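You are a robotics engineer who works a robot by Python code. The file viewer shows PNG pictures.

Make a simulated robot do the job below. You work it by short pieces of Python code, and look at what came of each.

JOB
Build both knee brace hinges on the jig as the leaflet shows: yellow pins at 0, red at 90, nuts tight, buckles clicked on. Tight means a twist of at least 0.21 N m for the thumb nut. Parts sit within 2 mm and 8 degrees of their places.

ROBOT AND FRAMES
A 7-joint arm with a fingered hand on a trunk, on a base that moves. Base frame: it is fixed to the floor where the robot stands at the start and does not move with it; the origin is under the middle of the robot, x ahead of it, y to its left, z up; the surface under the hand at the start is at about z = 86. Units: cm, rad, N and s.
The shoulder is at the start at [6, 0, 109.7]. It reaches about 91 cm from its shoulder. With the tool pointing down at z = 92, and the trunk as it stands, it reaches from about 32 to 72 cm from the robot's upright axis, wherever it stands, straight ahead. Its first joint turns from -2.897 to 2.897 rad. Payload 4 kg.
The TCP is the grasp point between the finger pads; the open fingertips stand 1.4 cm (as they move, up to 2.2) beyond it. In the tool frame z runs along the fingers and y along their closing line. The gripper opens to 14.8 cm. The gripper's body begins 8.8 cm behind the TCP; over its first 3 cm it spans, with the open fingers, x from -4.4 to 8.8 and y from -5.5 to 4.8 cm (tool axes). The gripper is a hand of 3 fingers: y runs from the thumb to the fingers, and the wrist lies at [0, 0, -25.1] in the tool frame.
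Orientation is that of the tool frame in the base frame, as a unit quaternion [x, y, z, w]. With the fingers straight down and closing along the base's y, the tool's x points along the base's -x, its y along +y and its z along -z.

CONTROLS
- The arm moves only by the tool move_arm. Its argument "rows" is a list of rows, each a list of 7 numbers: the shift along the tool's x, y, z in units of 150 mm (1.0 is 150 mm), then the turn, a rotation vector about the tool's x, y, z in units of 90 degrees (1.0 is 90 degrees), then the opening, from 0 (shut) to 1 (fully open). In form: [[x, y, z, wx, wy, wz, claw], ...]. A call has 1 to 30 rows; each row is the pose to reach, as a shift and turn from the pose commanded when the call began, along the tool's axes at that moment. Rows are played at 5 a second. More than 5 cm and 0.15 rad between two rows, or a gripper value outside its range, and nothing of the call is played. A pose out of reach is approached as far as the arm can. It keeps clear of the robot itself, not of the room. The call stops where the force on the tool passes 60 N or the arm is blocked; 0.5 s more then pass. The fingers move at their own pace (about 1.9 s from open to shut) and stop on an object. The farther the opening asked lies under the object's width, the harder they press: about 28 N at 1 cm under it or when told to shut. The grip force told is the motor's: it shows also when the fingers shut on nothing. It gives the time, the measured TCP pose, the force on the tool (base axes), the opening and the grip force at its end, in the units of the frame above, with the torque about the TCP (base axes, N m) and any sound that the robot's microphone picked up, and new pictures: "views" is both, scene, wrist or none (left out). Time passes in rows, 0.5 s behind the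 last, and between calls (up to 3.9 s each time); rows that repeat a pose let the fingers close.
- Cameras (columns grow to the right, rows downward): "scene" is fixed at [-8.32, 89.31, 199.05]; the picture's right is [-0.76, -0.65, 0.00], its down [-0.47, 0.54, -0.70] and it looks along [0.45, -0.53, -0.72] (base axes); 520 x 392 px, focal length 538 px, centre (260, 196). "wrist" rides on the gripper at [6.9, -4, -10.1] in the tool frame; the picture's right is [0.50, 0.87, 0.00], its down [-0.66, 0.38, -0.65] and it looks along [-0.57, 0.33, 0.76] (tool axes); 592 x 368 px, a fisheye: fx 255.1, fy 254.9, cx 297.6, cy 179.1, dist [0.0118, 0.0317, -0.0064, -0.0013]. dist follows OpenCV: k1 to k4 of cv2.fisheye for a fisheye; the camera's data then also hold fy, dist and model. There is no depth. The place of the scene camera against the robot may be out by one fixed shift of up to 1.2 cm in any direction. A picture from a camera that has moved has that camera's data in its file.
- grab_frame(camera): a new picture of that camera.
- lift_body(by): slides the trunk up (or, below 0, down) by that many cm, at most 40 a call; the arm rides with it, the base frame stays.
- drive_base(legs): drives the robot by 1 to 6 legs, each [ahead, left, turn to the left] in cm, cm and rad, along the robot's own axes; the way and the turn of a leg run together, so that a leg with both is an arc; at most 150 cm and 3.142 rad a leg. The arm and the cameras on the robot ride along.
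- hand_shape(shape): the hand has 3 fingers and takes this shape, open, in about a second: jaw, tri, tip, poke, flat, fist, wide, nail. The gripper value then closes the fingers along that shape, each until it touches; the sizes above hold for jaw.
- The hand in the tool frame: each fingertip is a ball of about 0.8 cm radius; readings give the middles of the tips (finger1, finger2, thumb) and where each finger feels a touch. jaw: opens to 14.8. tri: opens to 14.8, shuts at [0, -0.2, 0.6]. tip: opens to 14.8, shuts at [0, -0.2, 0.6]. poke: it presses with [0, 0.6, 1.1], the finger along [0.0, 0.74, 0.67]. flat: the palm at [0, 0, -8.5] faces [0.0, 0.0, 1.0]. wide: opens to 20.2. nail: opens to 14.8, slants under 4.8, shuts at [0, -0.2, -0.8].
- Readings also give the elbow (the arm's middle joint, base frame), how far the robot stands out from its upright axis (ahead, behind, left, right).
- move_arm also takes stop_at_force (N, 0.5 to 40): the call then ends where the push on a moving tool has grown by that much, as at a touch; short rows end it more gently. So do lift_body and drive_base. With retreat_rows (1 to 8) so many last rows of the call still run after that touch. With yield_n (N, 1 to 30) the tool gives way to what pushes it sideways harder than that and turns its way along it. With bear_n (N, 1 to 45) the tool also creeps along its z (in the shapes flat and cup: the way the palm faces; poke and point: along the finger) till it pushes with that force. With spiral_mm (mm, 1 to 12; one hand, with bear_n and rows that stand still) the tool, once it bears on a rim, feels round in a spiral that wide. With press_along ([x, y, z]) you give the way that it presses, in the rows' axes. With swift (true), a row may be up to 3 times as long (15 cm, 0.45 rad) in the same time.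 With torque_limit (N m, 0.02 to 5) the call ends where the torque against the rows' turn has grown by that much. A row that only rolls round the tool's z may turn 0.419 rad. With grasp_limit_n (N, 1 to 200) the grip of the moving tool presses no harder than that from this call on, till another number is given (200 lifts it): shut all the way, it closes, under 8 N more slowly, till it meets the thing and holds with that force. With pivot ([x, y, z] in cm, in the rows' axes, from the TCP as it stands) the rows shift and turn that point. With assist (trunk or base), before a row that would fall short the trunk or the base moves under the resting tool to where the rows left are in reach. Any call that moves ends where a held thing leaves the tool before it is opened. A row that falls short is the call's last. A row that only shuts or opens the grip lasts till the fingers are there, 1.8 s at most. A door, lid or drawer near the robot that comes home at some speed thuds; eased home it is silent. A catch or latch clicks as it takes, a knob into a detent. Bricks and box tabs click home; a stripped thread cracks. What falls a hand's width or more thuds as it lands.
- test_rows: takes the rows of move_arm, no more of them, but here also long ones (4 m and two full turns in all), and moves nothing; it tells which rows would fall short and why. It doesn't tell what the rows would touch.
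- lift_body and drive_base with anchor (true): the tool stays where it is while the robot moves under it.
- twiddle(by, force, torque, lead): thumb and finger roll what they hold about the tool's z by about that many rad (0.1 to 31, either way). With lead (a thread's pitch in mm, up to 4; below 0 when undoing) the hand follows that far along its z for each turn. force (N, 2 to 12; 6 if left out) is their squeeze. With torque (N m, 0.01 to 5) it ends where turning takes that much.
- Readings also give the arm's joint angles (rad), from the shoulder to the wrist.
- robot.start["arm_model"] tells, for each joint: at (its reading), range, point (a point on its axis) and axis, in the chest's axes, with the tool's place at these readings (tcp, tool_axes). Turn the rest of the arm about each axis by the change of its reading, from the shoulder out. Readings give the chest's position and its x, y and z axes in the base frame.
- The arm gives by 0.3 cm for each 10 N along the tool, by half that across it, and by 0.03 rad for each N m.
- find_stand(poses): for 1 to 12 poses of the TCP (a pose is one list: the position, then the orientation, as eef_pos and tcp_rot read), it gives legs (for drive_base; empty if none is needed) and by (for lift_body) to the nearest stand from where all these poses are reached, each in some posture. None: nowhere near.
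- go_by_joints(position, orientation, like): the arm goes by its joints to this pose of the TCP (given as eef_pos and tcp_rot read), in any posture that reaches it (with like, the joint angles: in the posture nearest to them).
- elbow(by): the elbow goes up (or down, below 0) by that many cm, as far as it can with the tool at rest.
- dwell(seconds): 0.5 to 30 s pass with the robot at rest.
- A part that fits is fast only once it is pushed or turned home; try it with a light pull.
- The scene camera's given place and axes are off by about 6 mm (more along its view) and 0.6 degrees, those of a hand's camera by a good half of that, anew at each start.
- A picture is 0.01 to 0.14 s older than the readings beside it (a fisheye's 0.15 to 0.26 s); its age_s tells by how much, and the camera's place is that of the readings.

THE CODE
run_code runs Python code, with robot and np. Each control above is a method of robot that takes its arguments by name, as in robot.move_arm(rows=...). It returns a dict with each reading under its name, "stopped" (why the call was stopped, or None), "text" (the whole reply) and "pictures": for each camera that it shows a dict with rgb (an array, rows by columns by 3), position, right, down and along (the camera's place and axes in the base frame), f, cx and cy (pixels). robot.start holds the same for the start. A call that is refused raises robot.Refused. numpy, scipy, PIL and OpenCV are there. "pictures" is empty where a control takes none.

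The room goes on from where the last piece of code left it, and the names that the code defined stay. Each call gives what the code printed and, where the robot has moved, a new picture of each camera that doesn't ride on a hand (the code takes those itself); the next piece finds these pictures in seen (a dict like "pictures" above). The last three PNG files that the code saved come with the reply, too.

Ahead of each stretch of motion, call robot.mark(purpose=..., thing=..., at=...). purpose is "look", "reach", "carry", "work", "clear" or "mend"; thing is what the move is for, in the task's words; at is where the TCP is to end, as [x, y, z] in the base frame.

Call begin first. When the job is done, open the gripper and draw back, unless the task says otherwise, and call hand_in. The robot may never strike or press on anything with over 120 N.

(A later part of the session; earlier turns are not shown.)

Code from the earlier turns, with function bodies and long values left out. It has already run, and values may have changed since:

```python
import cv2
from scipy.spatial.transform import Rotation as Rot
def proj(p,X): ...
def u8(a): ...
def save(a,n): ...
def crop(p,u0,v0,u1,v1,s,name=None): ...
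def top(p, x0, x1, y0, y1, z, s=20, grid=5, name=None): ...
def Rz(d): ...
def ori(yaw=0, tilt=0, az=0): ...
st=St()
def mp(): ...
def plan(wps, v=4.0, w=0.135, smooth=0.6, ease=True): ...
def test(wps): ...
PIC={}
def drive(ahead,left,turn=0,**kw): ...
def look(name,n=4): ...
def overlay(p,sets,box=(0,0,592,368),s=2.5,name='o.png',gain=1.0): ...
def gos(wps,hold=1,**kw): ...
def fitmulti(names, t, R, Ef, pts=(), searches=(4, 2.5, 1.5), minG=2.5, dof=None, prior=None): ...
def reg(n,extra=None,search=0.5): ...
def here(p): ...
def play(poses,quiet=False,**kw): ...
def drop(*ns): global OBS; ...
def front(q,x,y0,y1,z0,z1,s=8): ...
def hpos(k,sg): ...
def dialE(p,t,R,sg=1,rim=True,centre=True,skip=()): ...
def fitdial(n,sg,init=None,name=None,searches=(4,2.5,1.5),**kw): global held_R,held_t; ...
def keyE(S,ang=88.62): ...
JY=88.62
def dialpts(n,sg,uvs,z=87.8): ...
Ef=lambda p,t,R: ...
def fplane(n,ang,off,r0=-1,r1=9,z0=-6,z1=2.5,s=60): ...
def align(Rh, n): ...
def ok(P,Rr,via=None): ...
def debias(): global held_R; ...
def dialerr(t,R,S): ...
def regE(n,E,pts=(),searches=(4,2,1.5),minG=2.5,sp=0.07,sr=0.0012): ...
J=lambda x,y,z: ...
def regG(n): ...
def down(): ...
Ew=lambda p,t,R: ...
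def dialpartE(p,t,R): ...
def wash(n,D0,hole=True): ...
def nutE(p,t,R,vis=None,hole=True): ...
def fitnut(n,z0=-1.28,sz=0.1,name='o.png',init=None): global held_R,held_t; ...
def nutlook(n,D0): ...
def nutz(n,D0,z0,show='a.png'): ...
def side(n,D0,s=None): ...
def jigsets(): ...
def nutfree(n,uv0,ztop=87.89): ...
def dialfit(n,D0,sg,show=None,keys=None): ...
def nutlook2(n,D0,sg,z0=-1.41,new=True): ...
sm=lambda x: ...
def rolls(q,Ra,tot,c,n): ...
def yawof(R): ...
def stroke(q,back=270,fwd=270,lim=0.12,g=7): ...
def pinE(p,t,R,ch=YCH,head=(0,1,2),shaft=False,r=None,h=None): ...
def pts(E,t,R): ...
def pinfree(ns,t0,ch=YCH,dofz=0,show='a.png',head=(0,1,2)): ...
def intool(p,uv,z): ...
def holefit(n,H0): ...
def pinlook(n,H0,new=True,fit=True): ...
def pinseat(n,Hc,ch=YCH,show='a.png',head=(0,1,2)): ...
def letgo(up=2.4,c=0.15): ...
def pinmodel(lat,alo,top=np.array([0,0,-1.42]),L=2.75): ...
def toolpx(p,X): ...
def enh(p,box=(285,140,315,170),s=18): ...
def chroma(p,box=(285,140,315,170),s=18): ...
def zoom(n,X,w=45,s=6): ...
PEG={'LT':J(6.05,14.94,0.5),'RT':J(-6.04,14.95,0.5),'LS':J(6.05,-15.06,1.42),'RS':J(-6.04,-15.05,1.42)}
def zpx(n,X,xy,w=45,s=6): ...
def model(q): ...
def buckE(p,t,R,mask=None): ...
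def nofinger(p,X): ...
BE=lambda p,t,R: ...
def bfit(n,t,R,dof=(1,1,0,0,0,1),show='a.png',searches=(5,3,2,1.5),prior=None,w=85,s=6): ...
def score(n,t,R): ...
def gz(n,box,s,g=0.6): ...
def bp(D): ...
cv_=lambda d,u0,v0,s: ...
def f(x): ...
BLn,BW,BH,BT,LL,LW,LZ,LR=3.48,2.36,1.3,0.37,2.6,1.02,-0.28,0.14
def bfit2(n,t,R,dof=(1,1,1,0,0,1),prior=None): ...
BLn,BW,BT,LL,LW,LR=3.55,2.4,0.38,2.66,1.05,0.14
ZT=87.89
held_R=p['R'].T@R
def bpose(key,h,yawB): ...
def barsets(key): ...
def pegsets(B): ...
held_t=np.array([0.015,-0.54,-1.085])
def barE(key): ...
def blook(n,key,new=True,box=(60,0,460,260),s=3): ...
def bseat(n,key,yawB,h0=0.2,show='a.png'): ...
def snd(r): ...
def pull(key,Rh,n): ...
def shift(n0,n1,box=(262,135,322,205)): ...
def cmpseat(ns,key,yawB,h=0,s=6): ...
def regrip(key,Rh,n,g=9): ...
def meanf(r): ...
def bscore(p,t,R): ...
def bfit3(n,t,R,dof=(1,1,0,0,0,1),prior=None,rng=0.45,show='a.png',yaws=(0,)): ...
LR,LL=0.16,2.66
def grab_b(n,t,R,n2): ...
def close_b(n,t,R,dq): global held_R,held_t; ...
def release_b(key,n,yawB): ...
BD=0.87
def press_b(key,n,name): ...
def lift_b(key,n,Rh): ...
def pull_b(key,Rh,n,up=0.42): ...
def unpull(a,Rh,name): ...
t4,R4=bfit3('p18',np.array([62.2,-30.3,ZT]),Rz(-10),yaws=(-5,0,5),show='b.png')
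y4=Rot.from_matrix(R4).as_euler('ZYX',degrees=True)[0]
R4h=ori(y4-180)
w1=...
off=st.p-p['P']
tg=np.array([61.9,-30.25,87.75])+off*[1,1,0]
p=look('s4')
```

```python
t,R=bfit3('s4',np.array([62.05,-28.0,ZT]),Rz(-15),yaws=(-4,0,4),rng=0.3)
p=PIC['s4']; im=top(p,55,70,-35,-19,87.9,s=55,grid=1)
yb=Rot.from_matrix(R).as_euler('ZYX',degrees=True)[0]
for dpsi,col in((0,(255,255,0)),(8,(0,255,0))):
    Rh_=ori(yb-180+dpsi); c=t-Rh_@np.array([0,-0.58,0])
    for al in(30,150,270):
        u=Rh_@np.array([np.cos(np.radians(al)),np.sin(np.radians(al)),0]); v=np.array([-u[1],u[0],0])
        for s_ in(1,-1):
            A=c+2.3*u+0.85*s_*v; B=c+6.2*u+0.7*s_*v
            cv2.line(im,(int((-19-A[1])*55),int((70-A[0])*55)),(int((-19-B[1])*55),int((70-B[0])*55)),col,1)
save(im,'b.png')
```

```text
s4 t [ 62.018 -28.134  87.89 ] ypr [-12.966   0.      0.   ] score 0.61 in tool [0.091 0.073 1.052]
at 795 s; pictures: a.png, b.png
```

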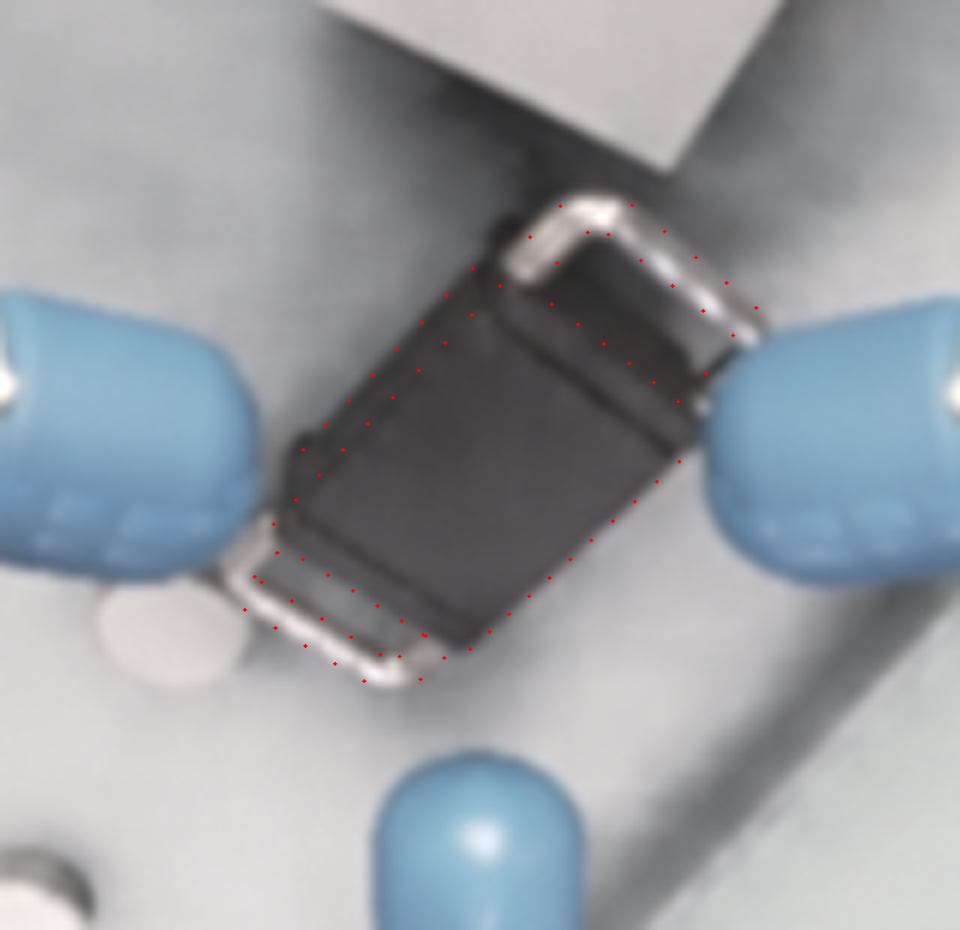

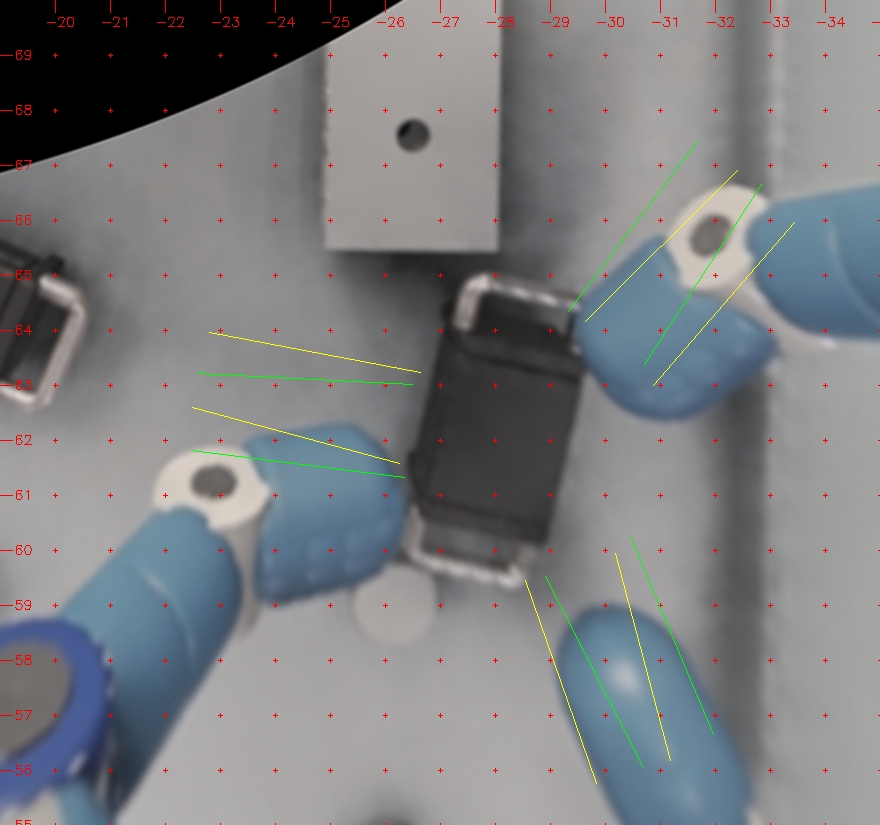

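```python
t,R=grab_b('s4',t,Rz(1.5)@R,'s5'); print(PIC['s5']['P'])
```

```text
clock: 796.4 | eef_pos: [61.95, -28.83, 86.85] | tcp_rot: [0.995, -0.099, 0.0, -0.003] | wrist_force: [0.0, 0.0, 0.0] | wrist_torque: [0.0, 0.01, 0.0] | grip_width: 3.94 | gripper_force: 0.1 | fingertips: [[2.46, 1.53, -0.83], [-2.48, 1.39, -0.75], [0.0, -2.9, -0.72]] | joint angles: [0.346, 1.044, -0.415, 1.087, 0.408, 1.089, 1.007] | joints allow a turn about the tool's z of: [2.269, -4.538] | robot x, y, heading: [4.7, 2.85, -0.008]
s5 t [ 62.07  -28.215  87.89 ] ypr [-10.953   0.      0.   ] score 0.69 in tool [-0.029 -0.531 -1.068]
[ 61.994 -28.735  86.819]
at 796 s; pictures: scene, a.png
```

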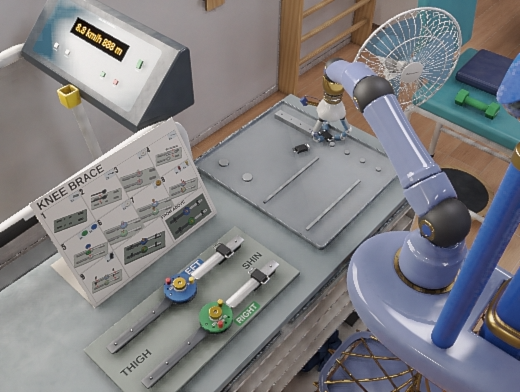

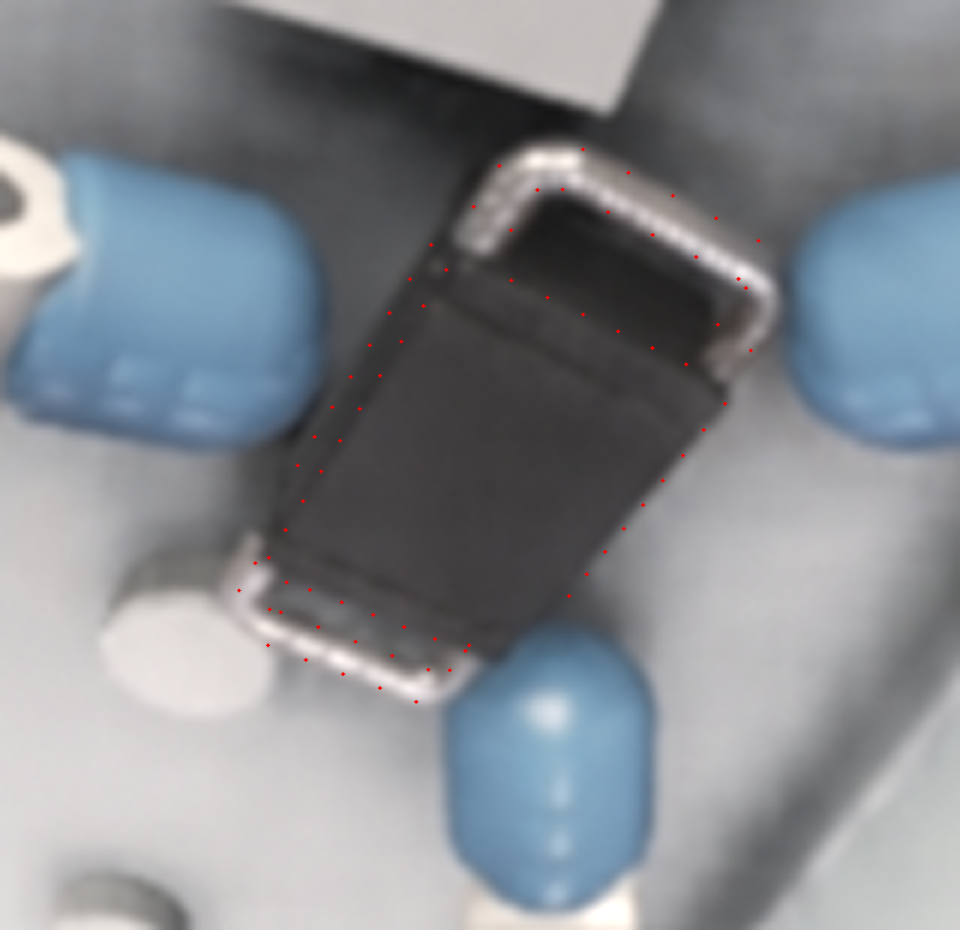

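```python
r=close_b('s6',t,R,np.array([0,-0.03,-0.03]))
if r['grip_width']>2.7:
    robot.mark(purpose='carry',thing='fourth buckle',at=[float(x) for x in PEG['LT']])
    a=st.p.copy()
    r=gos([(a+[0,0,1.8],None,None,0.7),(a+[-1,2,6],None,None,2),(np.array([57,-8,96.]),ori(-130),None,4)],hold=0)
    r=drive(0.25,9.2)
    p=look('s7'); t,R=p['P']+p['R']@held_t,p['R']@held_R; overlay(p,[pts(BE(p,t,R),t,R)],(215,90,385,245),6,'a.png',gain=1.3)
```

```text
clock: 798.9 | eef_pos: [61.98, -28.88, 86.69] | tcp_rot: [0.995, -0.099, 0.0, -0.003] | wrist_force: [-0.4, -0.1, 0.4] | mean force: [-0.16, -0.08, 0.13] | wrist_torque: [0.02, -0.04, -0.01] | grip_width: 3.27 | gripper_force: 7.3 | fingertips: [[2.05, 1.17, -1.0], [-1.93, 1.24, -0.89], [0.0, -2.44, -0.92]] | touch: [[1.88, 0.57, -0.56], [-1.81, 0.51, -0.77], [0.09, -1.73, -0.91]] | joint angles: [0.347, 1.045, -0.414, 1.089, 0.408, 1.086, 1.005] | joints allow a turn about the tool's z of: [2.269, -4.538] | robot x, y, heading: [4.7, 2.85, -0.008]
s6 t [ 62.004 -28.365  87.89 ] ypr [-11.718   0.      0.   ] score 0.66 in tool [-0.041 -0.489 -1.233]
clock: 802.2 | eef_pos: [56.84, -7.96, 95.97] | tcp_rot: [0.905, 0.424, 0.002, -0.002] | wrist_force: [-0.2, 0.3, 0.0] | wrist_torque: [0.01, -0.01, 0.0] | grip_width: 3.2 | gripper_force: 7.5 | fingertips: [[2.09, 1.09, -0.92], [-2.0, 1.06, -0.89], [0.07, -2.43, -0.82]] | touch: [[1.8, 0.6, -0.75], [-1.92, 0.46, -0.8], [0.01, -1.92, -0.96]] | joint angles: [0.066, 0.511, -0.215, 1.717, 0.136, 0.925, 0.36] | joints allow a turn about the tool's z of: [3.316, -4.189] | robot x, y, heading: [4.7, 2.85, -0.008]
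clock: 803.6 | eef_pos: [57.17, 1.53, 95.91] | tcp_rot: [0.905, 0.425, 0.002, -0.003] | wrist_force: [-0.1, 1.0, 0.2] | wrist_torque: [0.02, 0.02, 0.0] | grip_width: 3.2 | gripper_force: 7.1 | fingertips: [[2.09, 1.09, -0.92], [-2.0, 1.06, -0.89], [0.07, -2.43, -0.82]] | touch: [[1.85, 0.58, -0.83], [-1.91, 0.43, -0.93], [-0.08, -2.0, -0.91]] | joint angles: [0.066, 0.513, -0.215, 1.716, 0.138, 0.925, 0.36] | robot x, y, heading: [4.86, 11.64, 0.005]
at 804 s; pictures: scene, b.png, a.png
```

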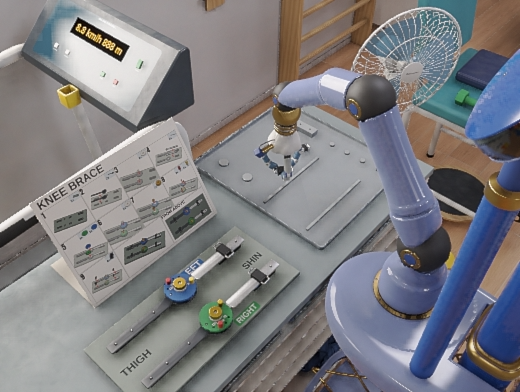

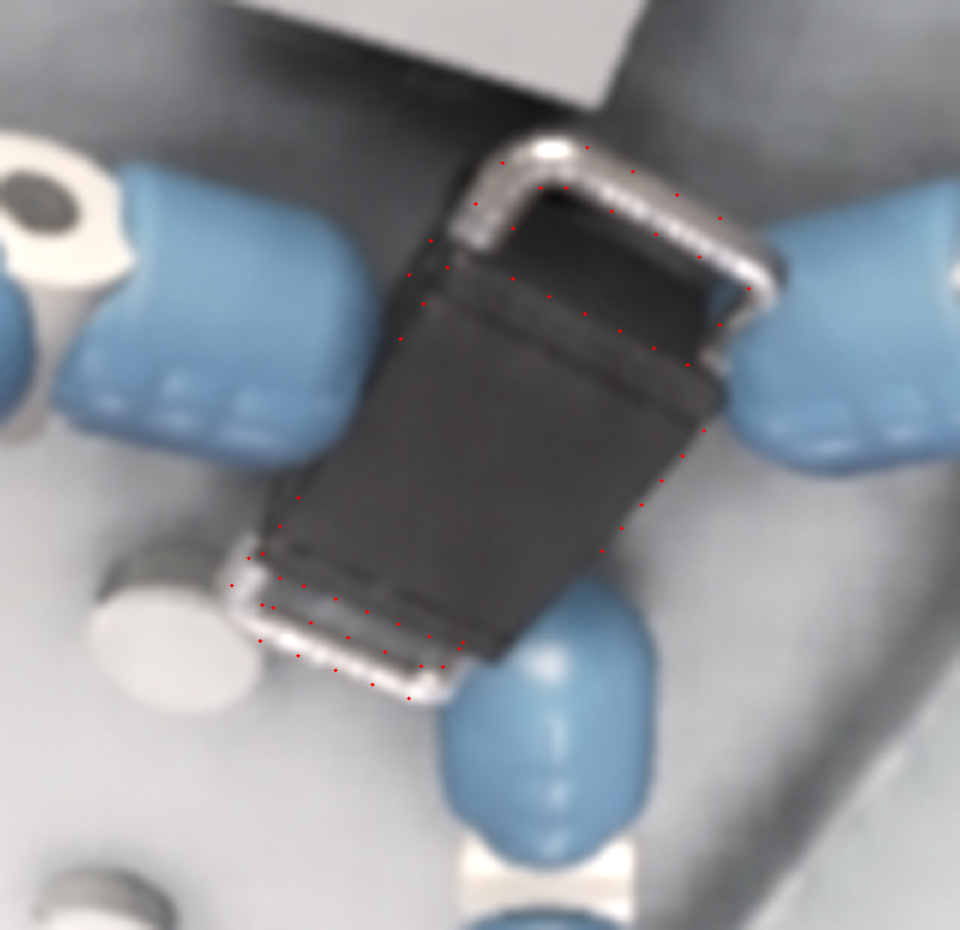

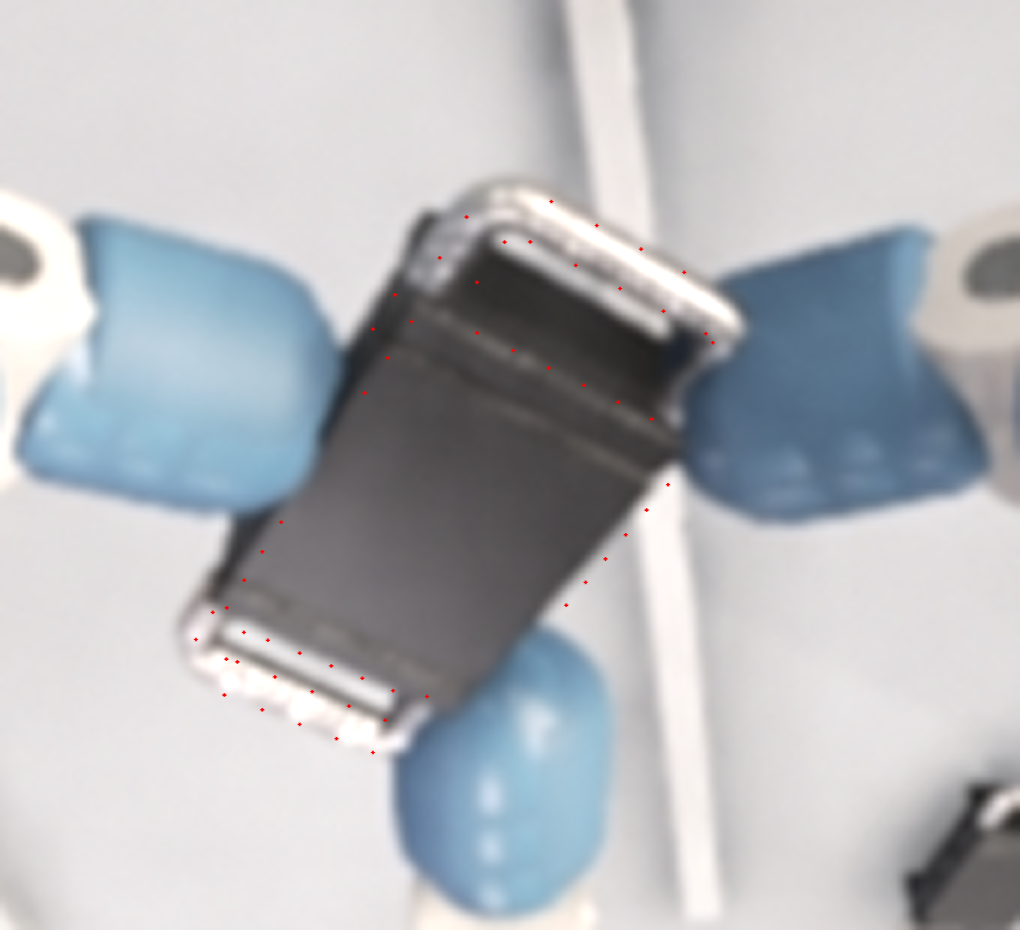

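```python
def refit_held(n,show='b.png'):
    global held_t,held_R
    p=PIC[n]; z0=held_t[2]; Rk=p['R']; t,R=p['P']+Rk@held_t,Rk@held_R
    t,R=bfit3(n,t,R,rng=0.15,show=show); held_t=Rk.T@(t-p['P']); held_R=Rk.T@R
refit_held('s7')
yT=JY+90
tg,Rh=bpose('LT',5.9,yT); print(tg,yawof(Rh))
w1=[(np.array([54,25,97.]),ori(-70),None,4),(np.array([53,50,97.]),ori(-15),None,4),(tg,Rh,None,2.5)]
test(w1+[bpose('LT',0,yT)+(None,)])
r=gos(w1,hold=1)
p=look('s8'); reg('s8')
overlay(p,[barsets('LT')[0],pegsets(PEG['LT']),pts(BE(p,p['P']+p['R']@held_t,p['R']@held_R),p['P']+p['R']@held_t,p['R']@held_R)],(235,80,355,215),8,'a.png',gain=1.3)
```

```text
s7 t [56.726  1.751 97.097] ypr [49.151 -0.386 -0.153] score 0.76 in tool [-0.03  -0.586 -1.233]
[53.874 60.706 94.955] -0.30869694188627117
23 every row is in reach
fingertips at the last pose, as now bent (base frame): [[52.0, 61.6, 89.8], [56.0, 61.6, 89.8], [53.9, 58.1, 89.7]]
clock: 808.3 | eef_pos: [53.93, 60.25, 94.73] | tcp_rot: [0.006, 1.0, -0.002, 0.0] | wrist_force: [0.0, -0.5, -0.2] | wrist_torque: [0.01, 0.01, -0.03] | grip_width: 3.19 | gripper_force: 7.4 | fingertips: [[2.09, 1.09, -0.92], [-2.0, 1.06, -0.89], [0.07, -2.43, -0.82]] | touch: [[1.8, 0.59, -0.88], [-1.91, 0.5, -0.73], [0.04, -1.96, -0.91]] | joint angles: [-0.752, 1.168, 0.347, 0.541, -0.323, 1.461, -0.627] | joints allow a turn about the tool's z of: [3.84, -2.443] | robot x, y, heading: [4.85, 11.6, 0.005]
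reg s8 0 [-0.004  0.046  0.022] [0.08  0.032 0.035] sd [0.015 0.029 0.061] med 0.11 cmd-act [-0.159  0.418  0.191]
{'jH': 0.12, 'jG': 0.05, 'jT': 0.13}
at 808 s; pictures: scene, b.png, a.png
```

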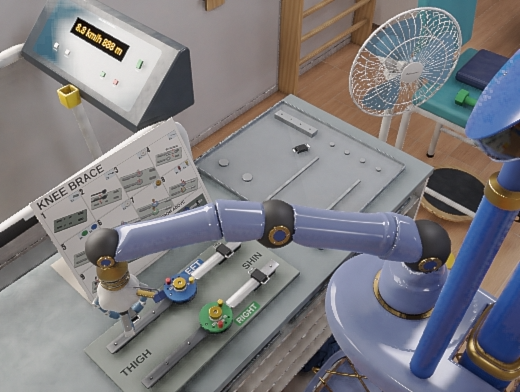

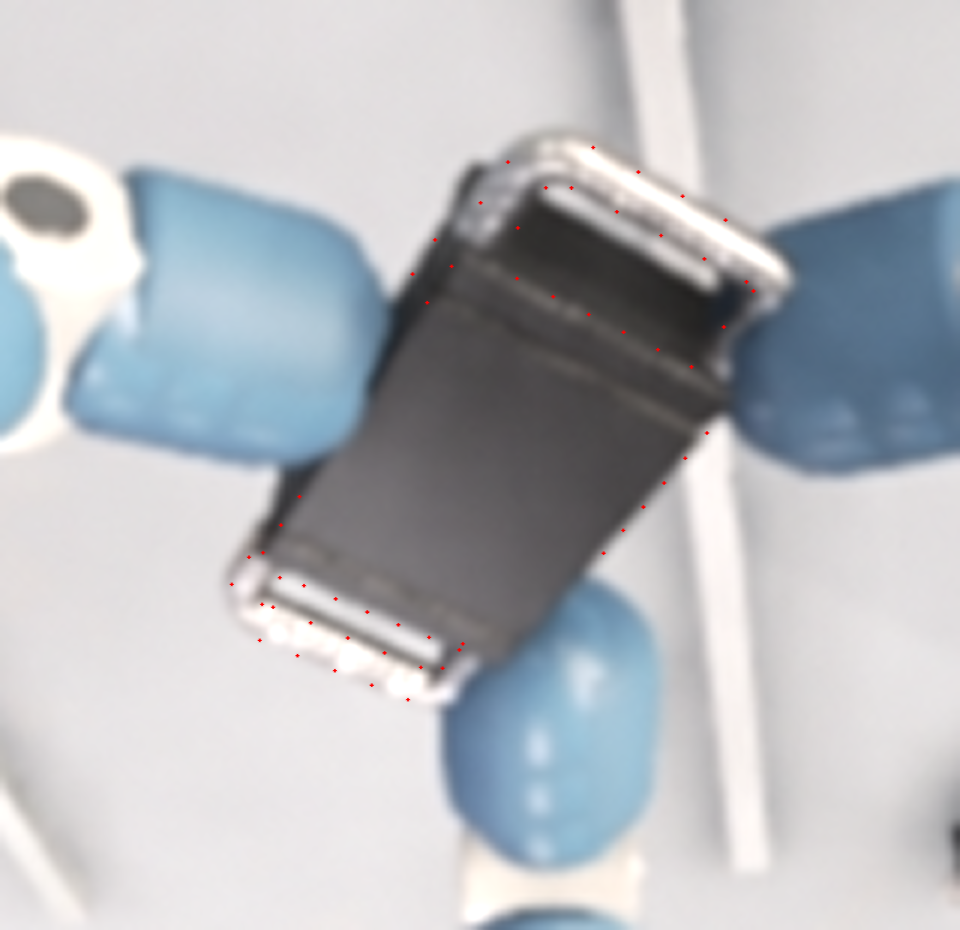

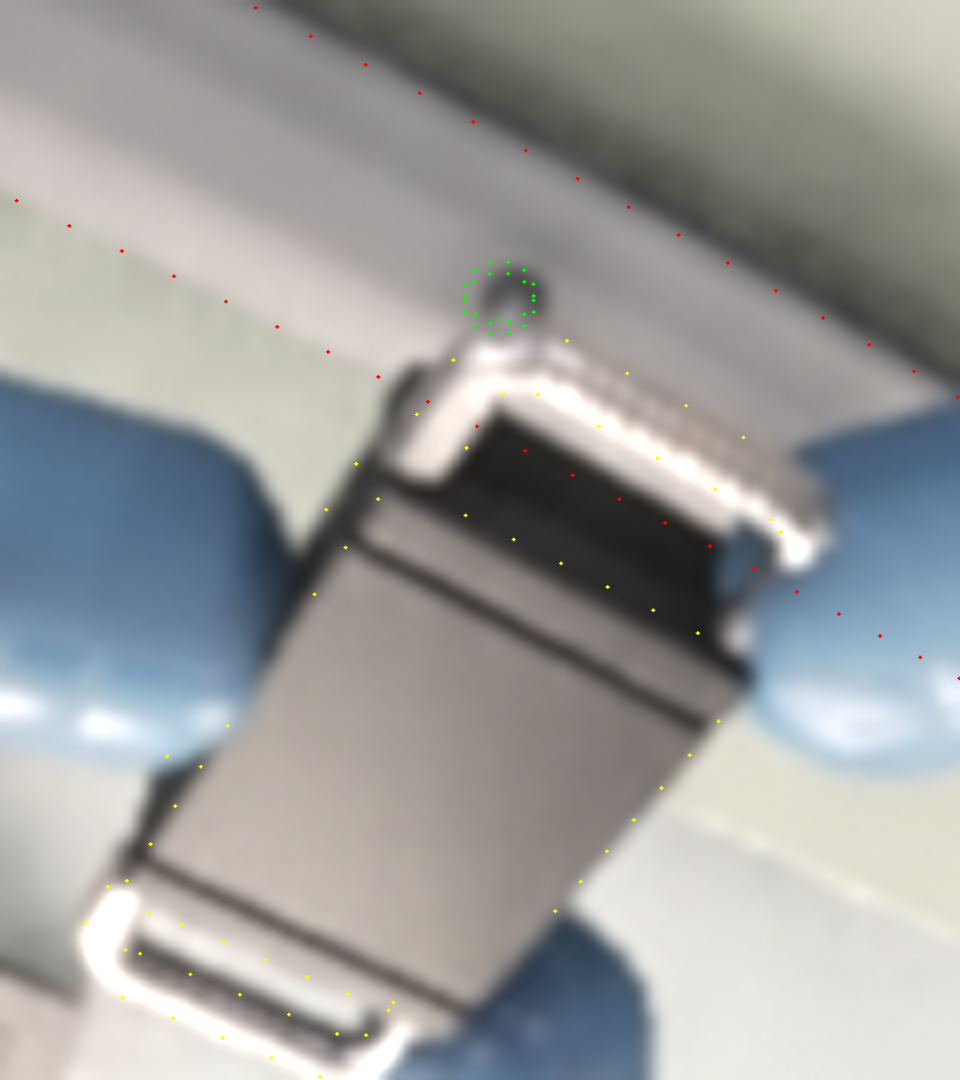

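```python
import inspect
p=PIC['s8']; print(p['P'], st.p-p['P'])
crop(p,180,60,420,260,5,'a.png')
```

```text
[54.033 60.288 94.764] [-0.159  0.418  0.191]
at 808 s; pictures: a.png
```

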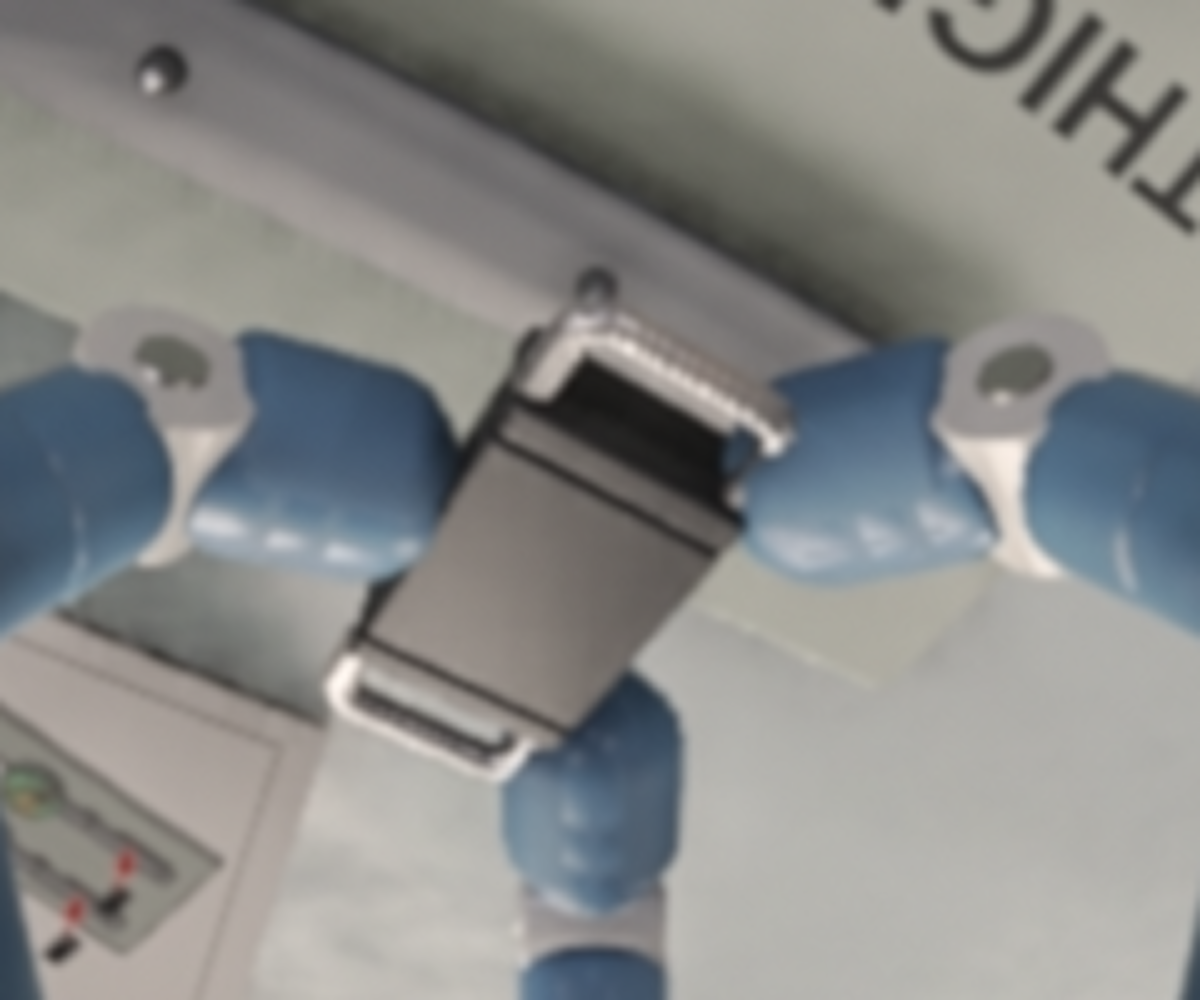

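```python
print(BLn,BW,LL,LZ)
p=PIC['s8']; t,R=p['P']+p['R']@held_t,p['R']@held_R
a=overlay(p,[pts(BE(p,t,R),t,R),pegsets(PEG['LT']),barsets('LT')[0]],(235,95,350,225),9,'a.png',gain=1.1)
print(proj(p,PEG['LT']),proj(p,PEG['LT']+[0,0,0.22]))
```

```text
3.55 2.4 2.66 -0.28
[296.93 116.08] [296.925 117.537]
at 808 s; pictures: a.png
```

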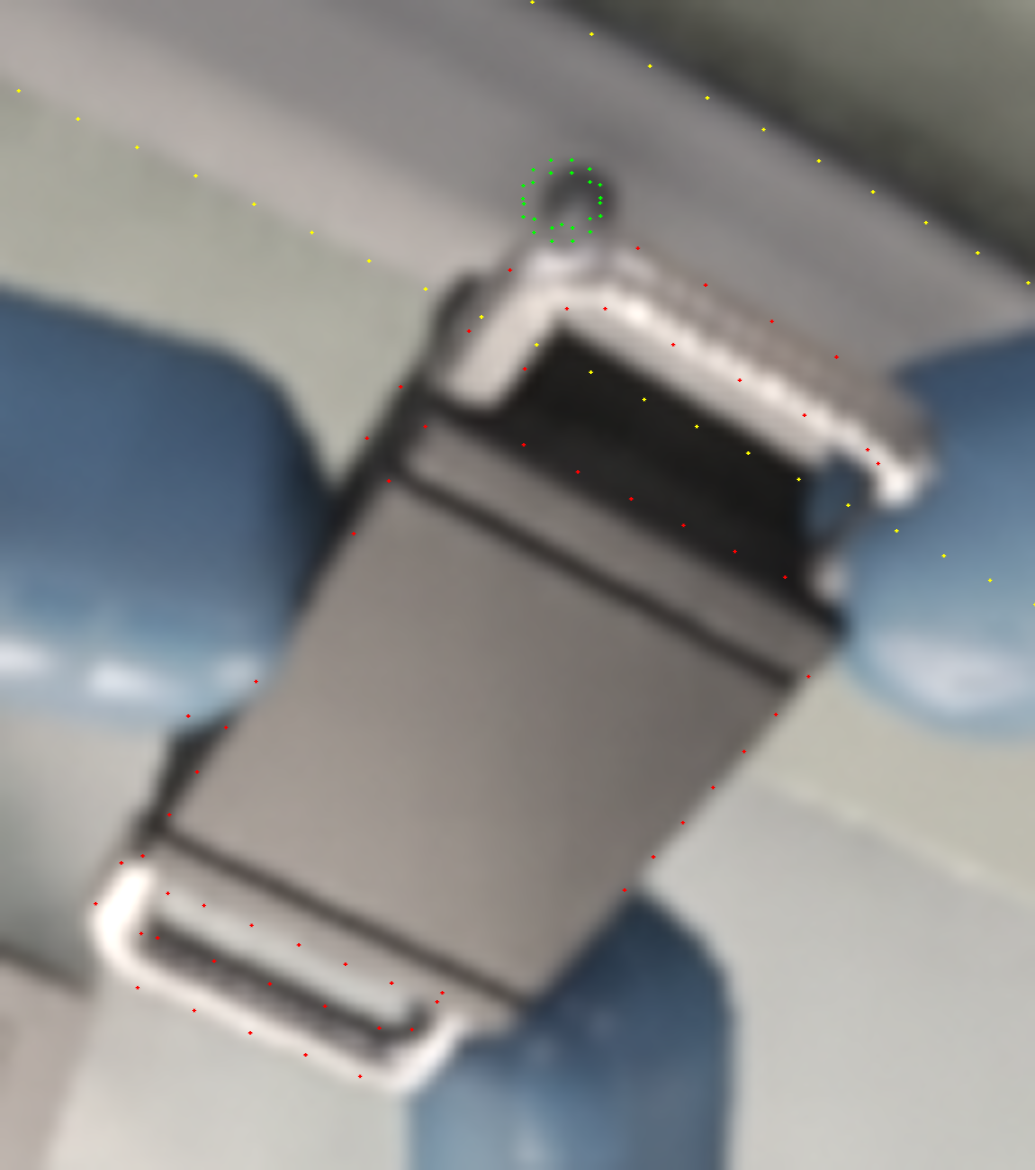

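```python
PEG['LT']=PEG['LT']+[-0.07,0.09,0]
off=st.p-PIC['s8']['P']; tg,Rh=bpose('LT',0.8,yT); print(tg,off,yawof(Rh))
robot.mark(purpose='carry',thing='buckle onto the left thigh peg',at=[float(x) for x in tg-[0,0,0.6]])
r=gos([(tg+off+[0,0,1.2],Rh,0),(tg+off,Rh,0,0.6)],v=1.8,smooth=0.4,hold=0,stop_at_force=2.5)
print(snd(r)); d,tb=blook('s9','LT'); print(st.p-PIC['s9']['P'])
```

```text
[53.804 60.796 89.855] [-0.159  0.418  0.191] -0.30869694188627117
clock: 810.7 | eef_pos: [53.63, 60.93, 89.76] | tcp_rot: [0.001, 1.0, -0.001, 0.0] | wrist_force: [0.6, -0.6, -0.4] | wrist_torque: [-0.01, -0.02, 0.02] | grip_width: 3.16 | gripper_force: 7.0 | fingertips: [[1.97, 1.06, -0.75], [-2.0, 1.06, -0.89], [0.0, -2.41, -0.96]] | touch: [[1.9, 0.57, -0.91], [-1.77, 0.47, -0.78], [0.03, -1.89, -0.93]] | joint angles: [-0.759, 1.225, 0.339, 0.578, -0.328, 1.37, -0.62] | joints allow a turn about the tool's z of: [3.84, -2.443] | robot x, y, heading: [4.85, 11.6, 0.005]
[]
reg s9 0 [0.076 0.001 0.217] [ 0.088  0.025 -0.006] sd [0.012 0.033 0.065] med 0.2 cmd-act [-0.144  0.279  0.012]
{'jH': 0.08, 'jG': 0.12, 'jT': 0.17}
fit t [53.906 60.216 89.421] ypr [-2.303  0.     0.   ] med 0.31
move [ 0.012 -0.138 -0.978] bar dx 0.07661206510915264 yaw buckle [178.747  -0.038  -0.08 ] P [53.789 60.935 90.034]
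[-0.144  0.279  0.012]
at 811 s; pictures: scene, a.png
```

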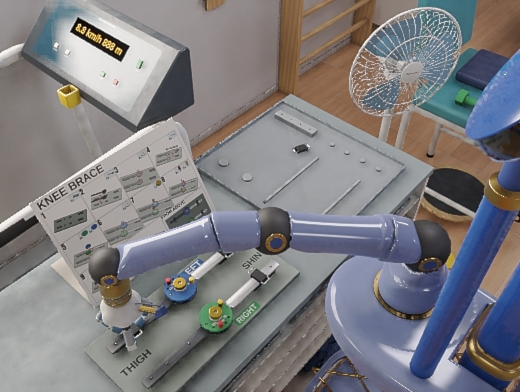

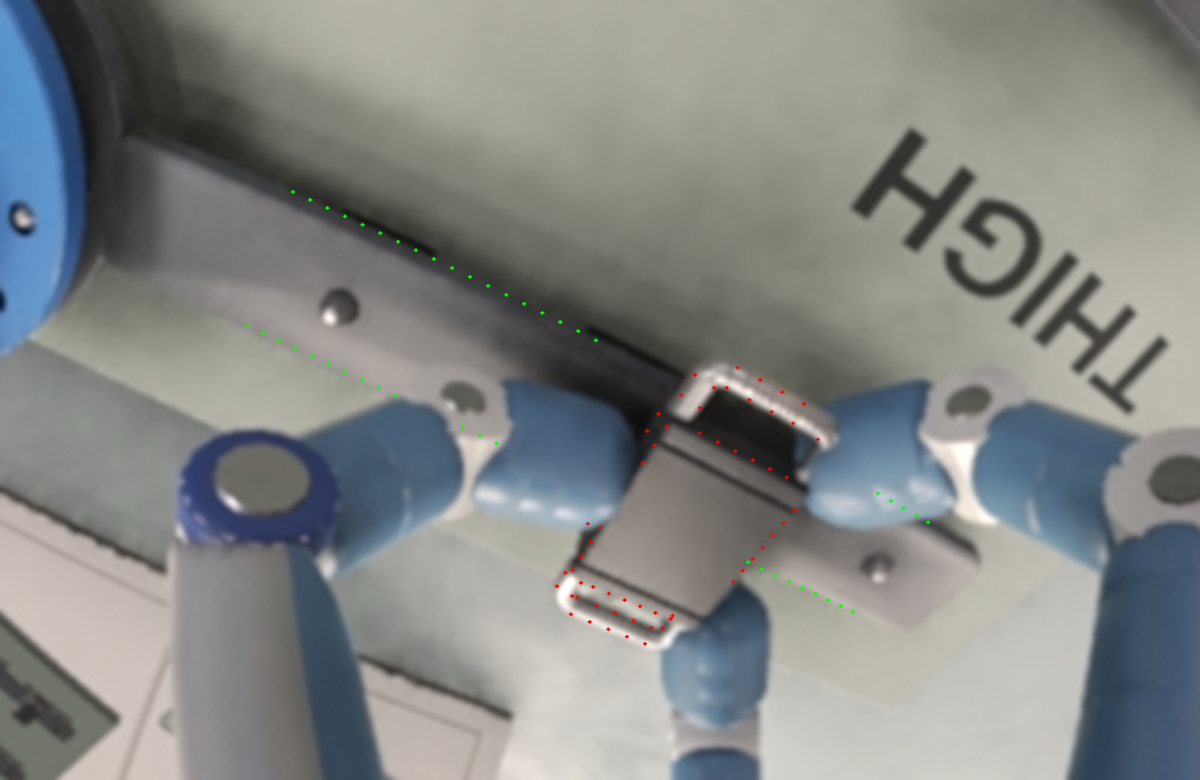

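```python
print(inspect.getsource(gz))
p8,p9=PIC['s8'],PIC['s9']
ims=[]
for p,c in((p8,(212,74)),(p8,(299,117)),(p9,(173,102)),(p9,(352,189))):
    ims.append(crop(p,c[0]-14,c[1]-14,c[0]+14,c[1]+14,16)*1.2)
im=u8(np.hstack(ims)).copy()
for k in range(4):
    cv2.drawMarker(im,(int(k*448+14.5*16),int(14.5*16)),(255,0,0),cv2.MARKER_CROSS,30,1)
save(im,'a.png')
print(gz(p8,(212,74),89.62),gz(p8,(299,117),89.62),gz(p9,(173,102),89.62),gz(p9,(352,189),89.62))
```

```text
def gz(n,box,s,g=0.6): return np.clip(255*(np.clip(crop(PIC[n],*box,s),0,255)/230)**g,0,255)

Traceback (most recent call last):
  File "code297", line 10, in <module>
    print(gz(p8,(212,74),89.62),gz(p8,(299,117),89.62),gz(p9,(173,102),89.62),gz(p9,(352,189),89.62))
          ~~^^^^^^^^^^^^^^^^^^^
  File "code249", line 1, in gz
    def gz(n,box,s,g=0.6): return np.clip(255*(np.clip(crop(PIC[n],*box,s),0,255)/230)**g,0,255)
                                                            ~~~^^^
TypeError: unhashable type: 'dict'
at 811 s; pictures: a.png
```

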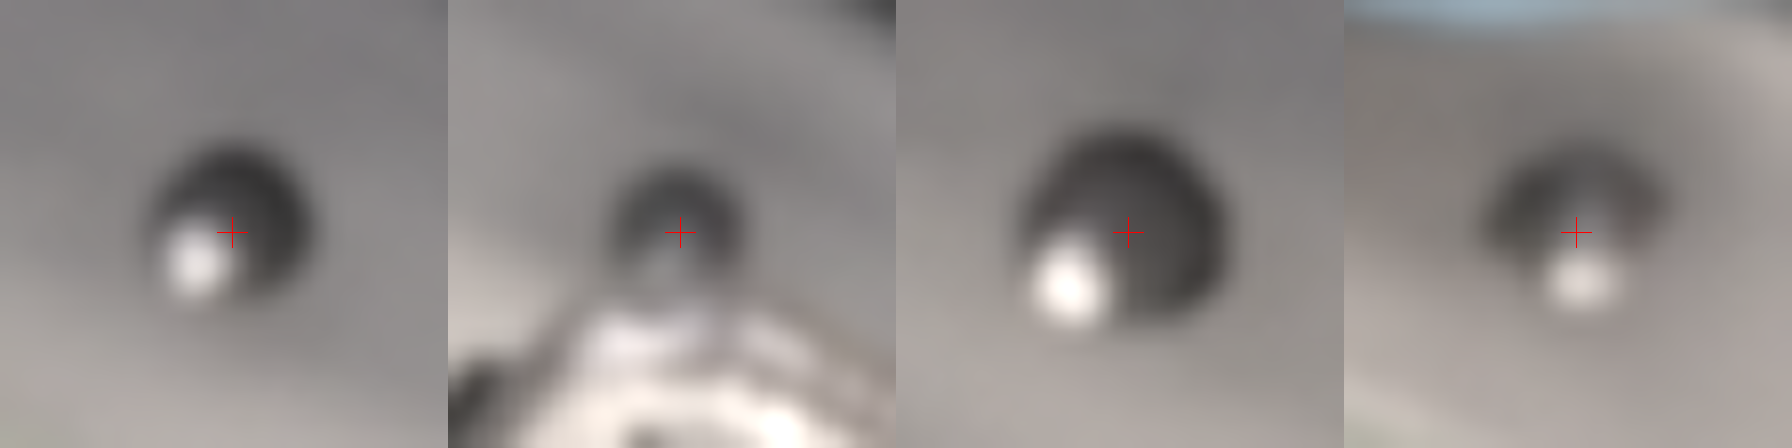

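```python
from scipy.optimize import least_squares
def bpz(p,uv,z):
    s=least_squares(lambda xy:proj(p,np.array([xy[0],xy[1],z]))-np.array(uv,float),p['P'][:2]); return np.array([*s.x,z])
for z in (89.52,89.62):
    print(z,bpz(p8,(212,73.6),z),bpz(p8,(298.8,117),z),bpz(p9,(172.8,101.8),z),bpz(p9,(352,188.9),z))
print(J(6.05,0,0.5),J(6.05,9,0.5),J(6.05,15,0.5),J(6.05,21,0.5))
print([k for k in PIC][-30:])
```

```text
89.52 [53.669 53.784 89.52 ] [53.855 60.247 89.52 ] [53.646 53.801 89.52 ] [53.999 64.733 89.52 ]
89.62 [53.626 53.8   89.62 ] [53.811 60.221 89.62 ] [53.583 53.83  89.62 ] [53.933 64.661 89.62 ]
[53.54  45.19  89.421] [53.756 54.188 89.421] [53.901 60.186 89.421] [54.045 66.184 89.421]
['q15', 'q16', 'q17', 'q18', 'q19', 'q20', 'q21', 'q22', 'q23', 'r1', 'r2', 'r3', 'r4', 'r5', 'r6', 'r7', 'r8', 'r9', 'r9a', 'r9b', 'r10', 's1', 's2', 's3', 's4', 's5', 's6', 's7', 's8', 's9']
at 811 s; pictures: none, as the robot has not moved
```

```python
PEG['LT']=np.array([53.84,60.24,89.421])
a=st.p+[0.02,-0.11,0]; Rh=st.R.copy(); z0=mp()[2]
ps=[(a-[0,0,0.15],Rh,0)]+[(a-[0,0,z],Rh,0) for z in np.arange(0.3,1.06,0.1)]
r=play(ps,stop_at_force=2.5); print(snd(r), 'sank',z0-mp()[2])
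d,tb=blook('s10','LT'); print(st.p-PIC['s10']['P'])
```

```text
clock: 812.6 | eef_pos: [53.61, 60.84, 89.49] | tcp_rot: [0.001, 1.0, -0.001, 0.001] | wrist_force: [0.2, -0.3, 0.8] | wrist_torque: [-0.02, -0.01, 0.01] | grip_width: 3.23 | gripper_force: 7.2 | fingertips: [[2.02, 1.13, -0.9], [-2.0, 1.06, -0.89], [0.0, -2.41, -0.96]] | touch: [[1.91, 0.54, -0.82], [-1.79, 0.49, -0.81], [-0.05, -1.91, -0.88]] | joint angles: [-0.756, 1.227, 0.337, 0.59, -0.328, 1.356, -0.618] | joints allow a turn about the tool's z of: [3.84, -2.443] | robot x, y, heading: [4.85, 11.6, 0.005] | stopped in row 7: the force on the tool changed by as much as was asked; the commanded pose now lies on the row's line, as far along as the tool got
[] sank 0.27000000000001023
reg s10 0 [ 0.045 -0.004 -0.005] [-0.013 -0.018  0.059] sd [0.011 0.026 0.044] med 0.09 cmd-act [-0.139  0.247  0.12 ]
{'jH': 0.12, 'jG': 0.09, 'jT': 0.06}
fit t [53.86  60.24  89.421] ypr [-1.899  0.     0.   ] med 0.65
move [ 0.01  -0.034 -0.314] bar dx 0.019860410210227997 yaw buckle [178.746   0.058  -0.133] P [53.804 60.857 89.37 ]
[-0.139  0.247  0.12 ]
at 813 s; pictures: scene, a.png
```

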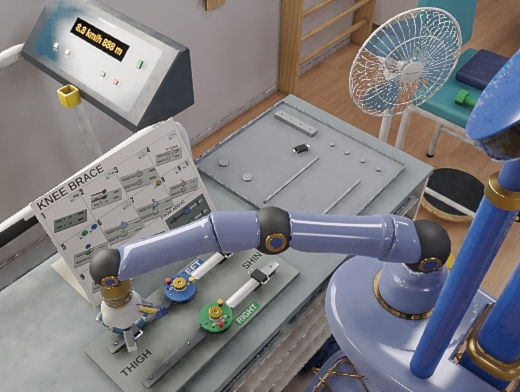

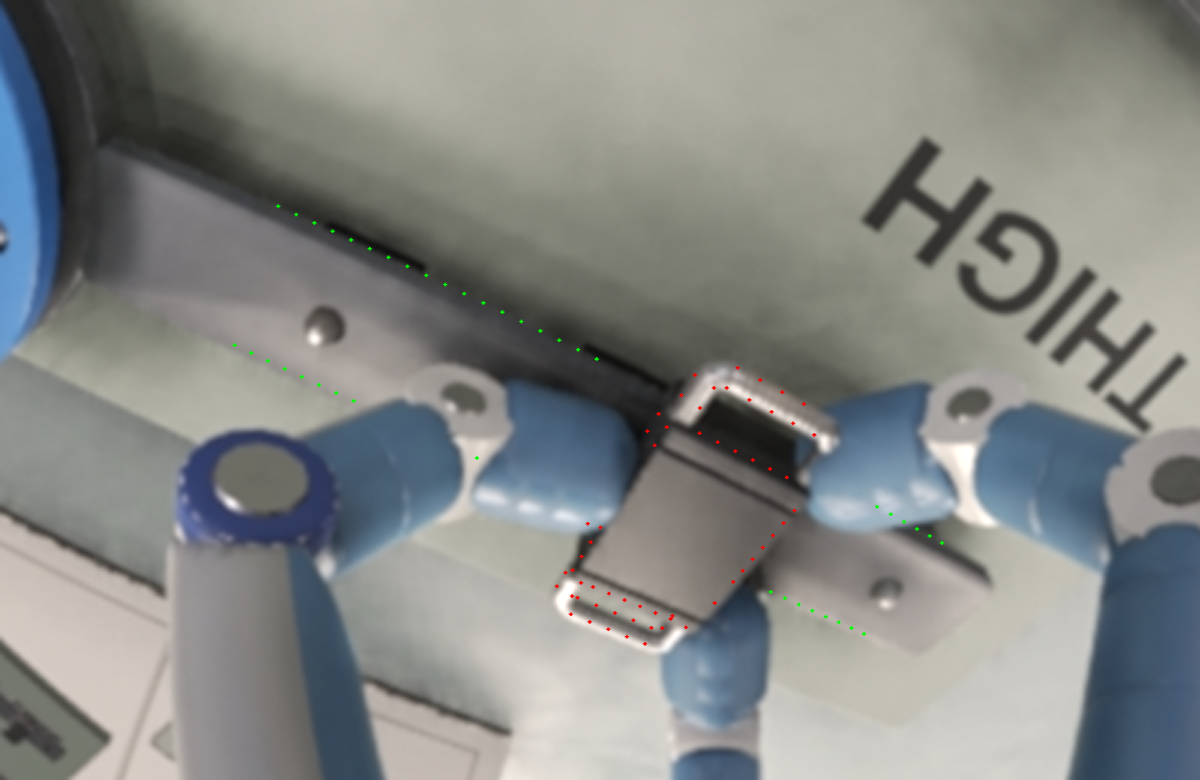

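```python
ims=[]
for n in('s9','s10'):
    p=PIC[n]; t,R=p['P']+p['R']@held_t,p['R']@held_R
    ims.append(overlay(p,[pts(BE(p,t,R),t,R)],(235,110,350,225),8,None,gain=1.15))
    t2,R2=fitmulti([n],t,R,BE,searches=(2.5,1.5,1.5),dof=(1,1,1,1,1,1))
    print(n,p['R'].T@(t2-p['P']),Rot.from_matrix(R2).as_euler('ZYX',degrees=True),t2-PEG['LT']-[0,0,BD])
save(np.hstack(ims),'a.png')
# sub-pixel shifts of the wires between the two pictures
g=[cv2.cvtColor(PIC[n]['rgb'].astype(np.float32),cv2.COLOR_RGB2GRAY) for n in('s9','s10')]
for nm,(u,v,h) in dict(near=(310,130,9),nearcorner=(299,126,6),far=(263,207,8),farcorner=(279,211,6),farc2=(249,198,6),seam=(300,156,7)).items():
    T=g[0][v-h:v+h+1,u-h:u+h+1]; S=cv2.resize(g[1][v-h-4:v+h+5,u-h-4:u+h+5],None,fx=8,fy=8,interpolation=cv2.INTER_CUBIC); T=cv2.resize(T,None,fx=8,fy=8,interpolation=cv2.INTER_CUBIC)
    m=cv2.matchTemplate(S,T,cv2.TM_CCOEFF_NORMED); _,mx,_,l=cv2.minMaxLoc(m); print(nm,(np.array(l)-32)/8,round(mx,3))
```

```text
fit t [53.896 60.449 91.113] ypr [179.86   -0.769  -5.388] med 0.51
s9 [-0.109 -0.49  -1.077] [179.86   -0.769  -5.388] [0.056 0.209 0.822]
fit t [54.03  60.473 90.31 ] ypr [179.705   0.967  -5.482] med 0.74
s10 [-0.229 -0.386 -0.938] [179.705   0.967  -5.482] [0.19  0.233 0.019]
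near [0.125 1.25 ] 0.981
nearcorner [0.25  1.375] 0.966
far [3.375 3.   ] 0.985
farcorner [0.125 1.25 ] 0.964
farc2 [-0.25   1.625] 0.968
seam [0.125 1.125] 0.99
at 813 s; pictures: a.png
```

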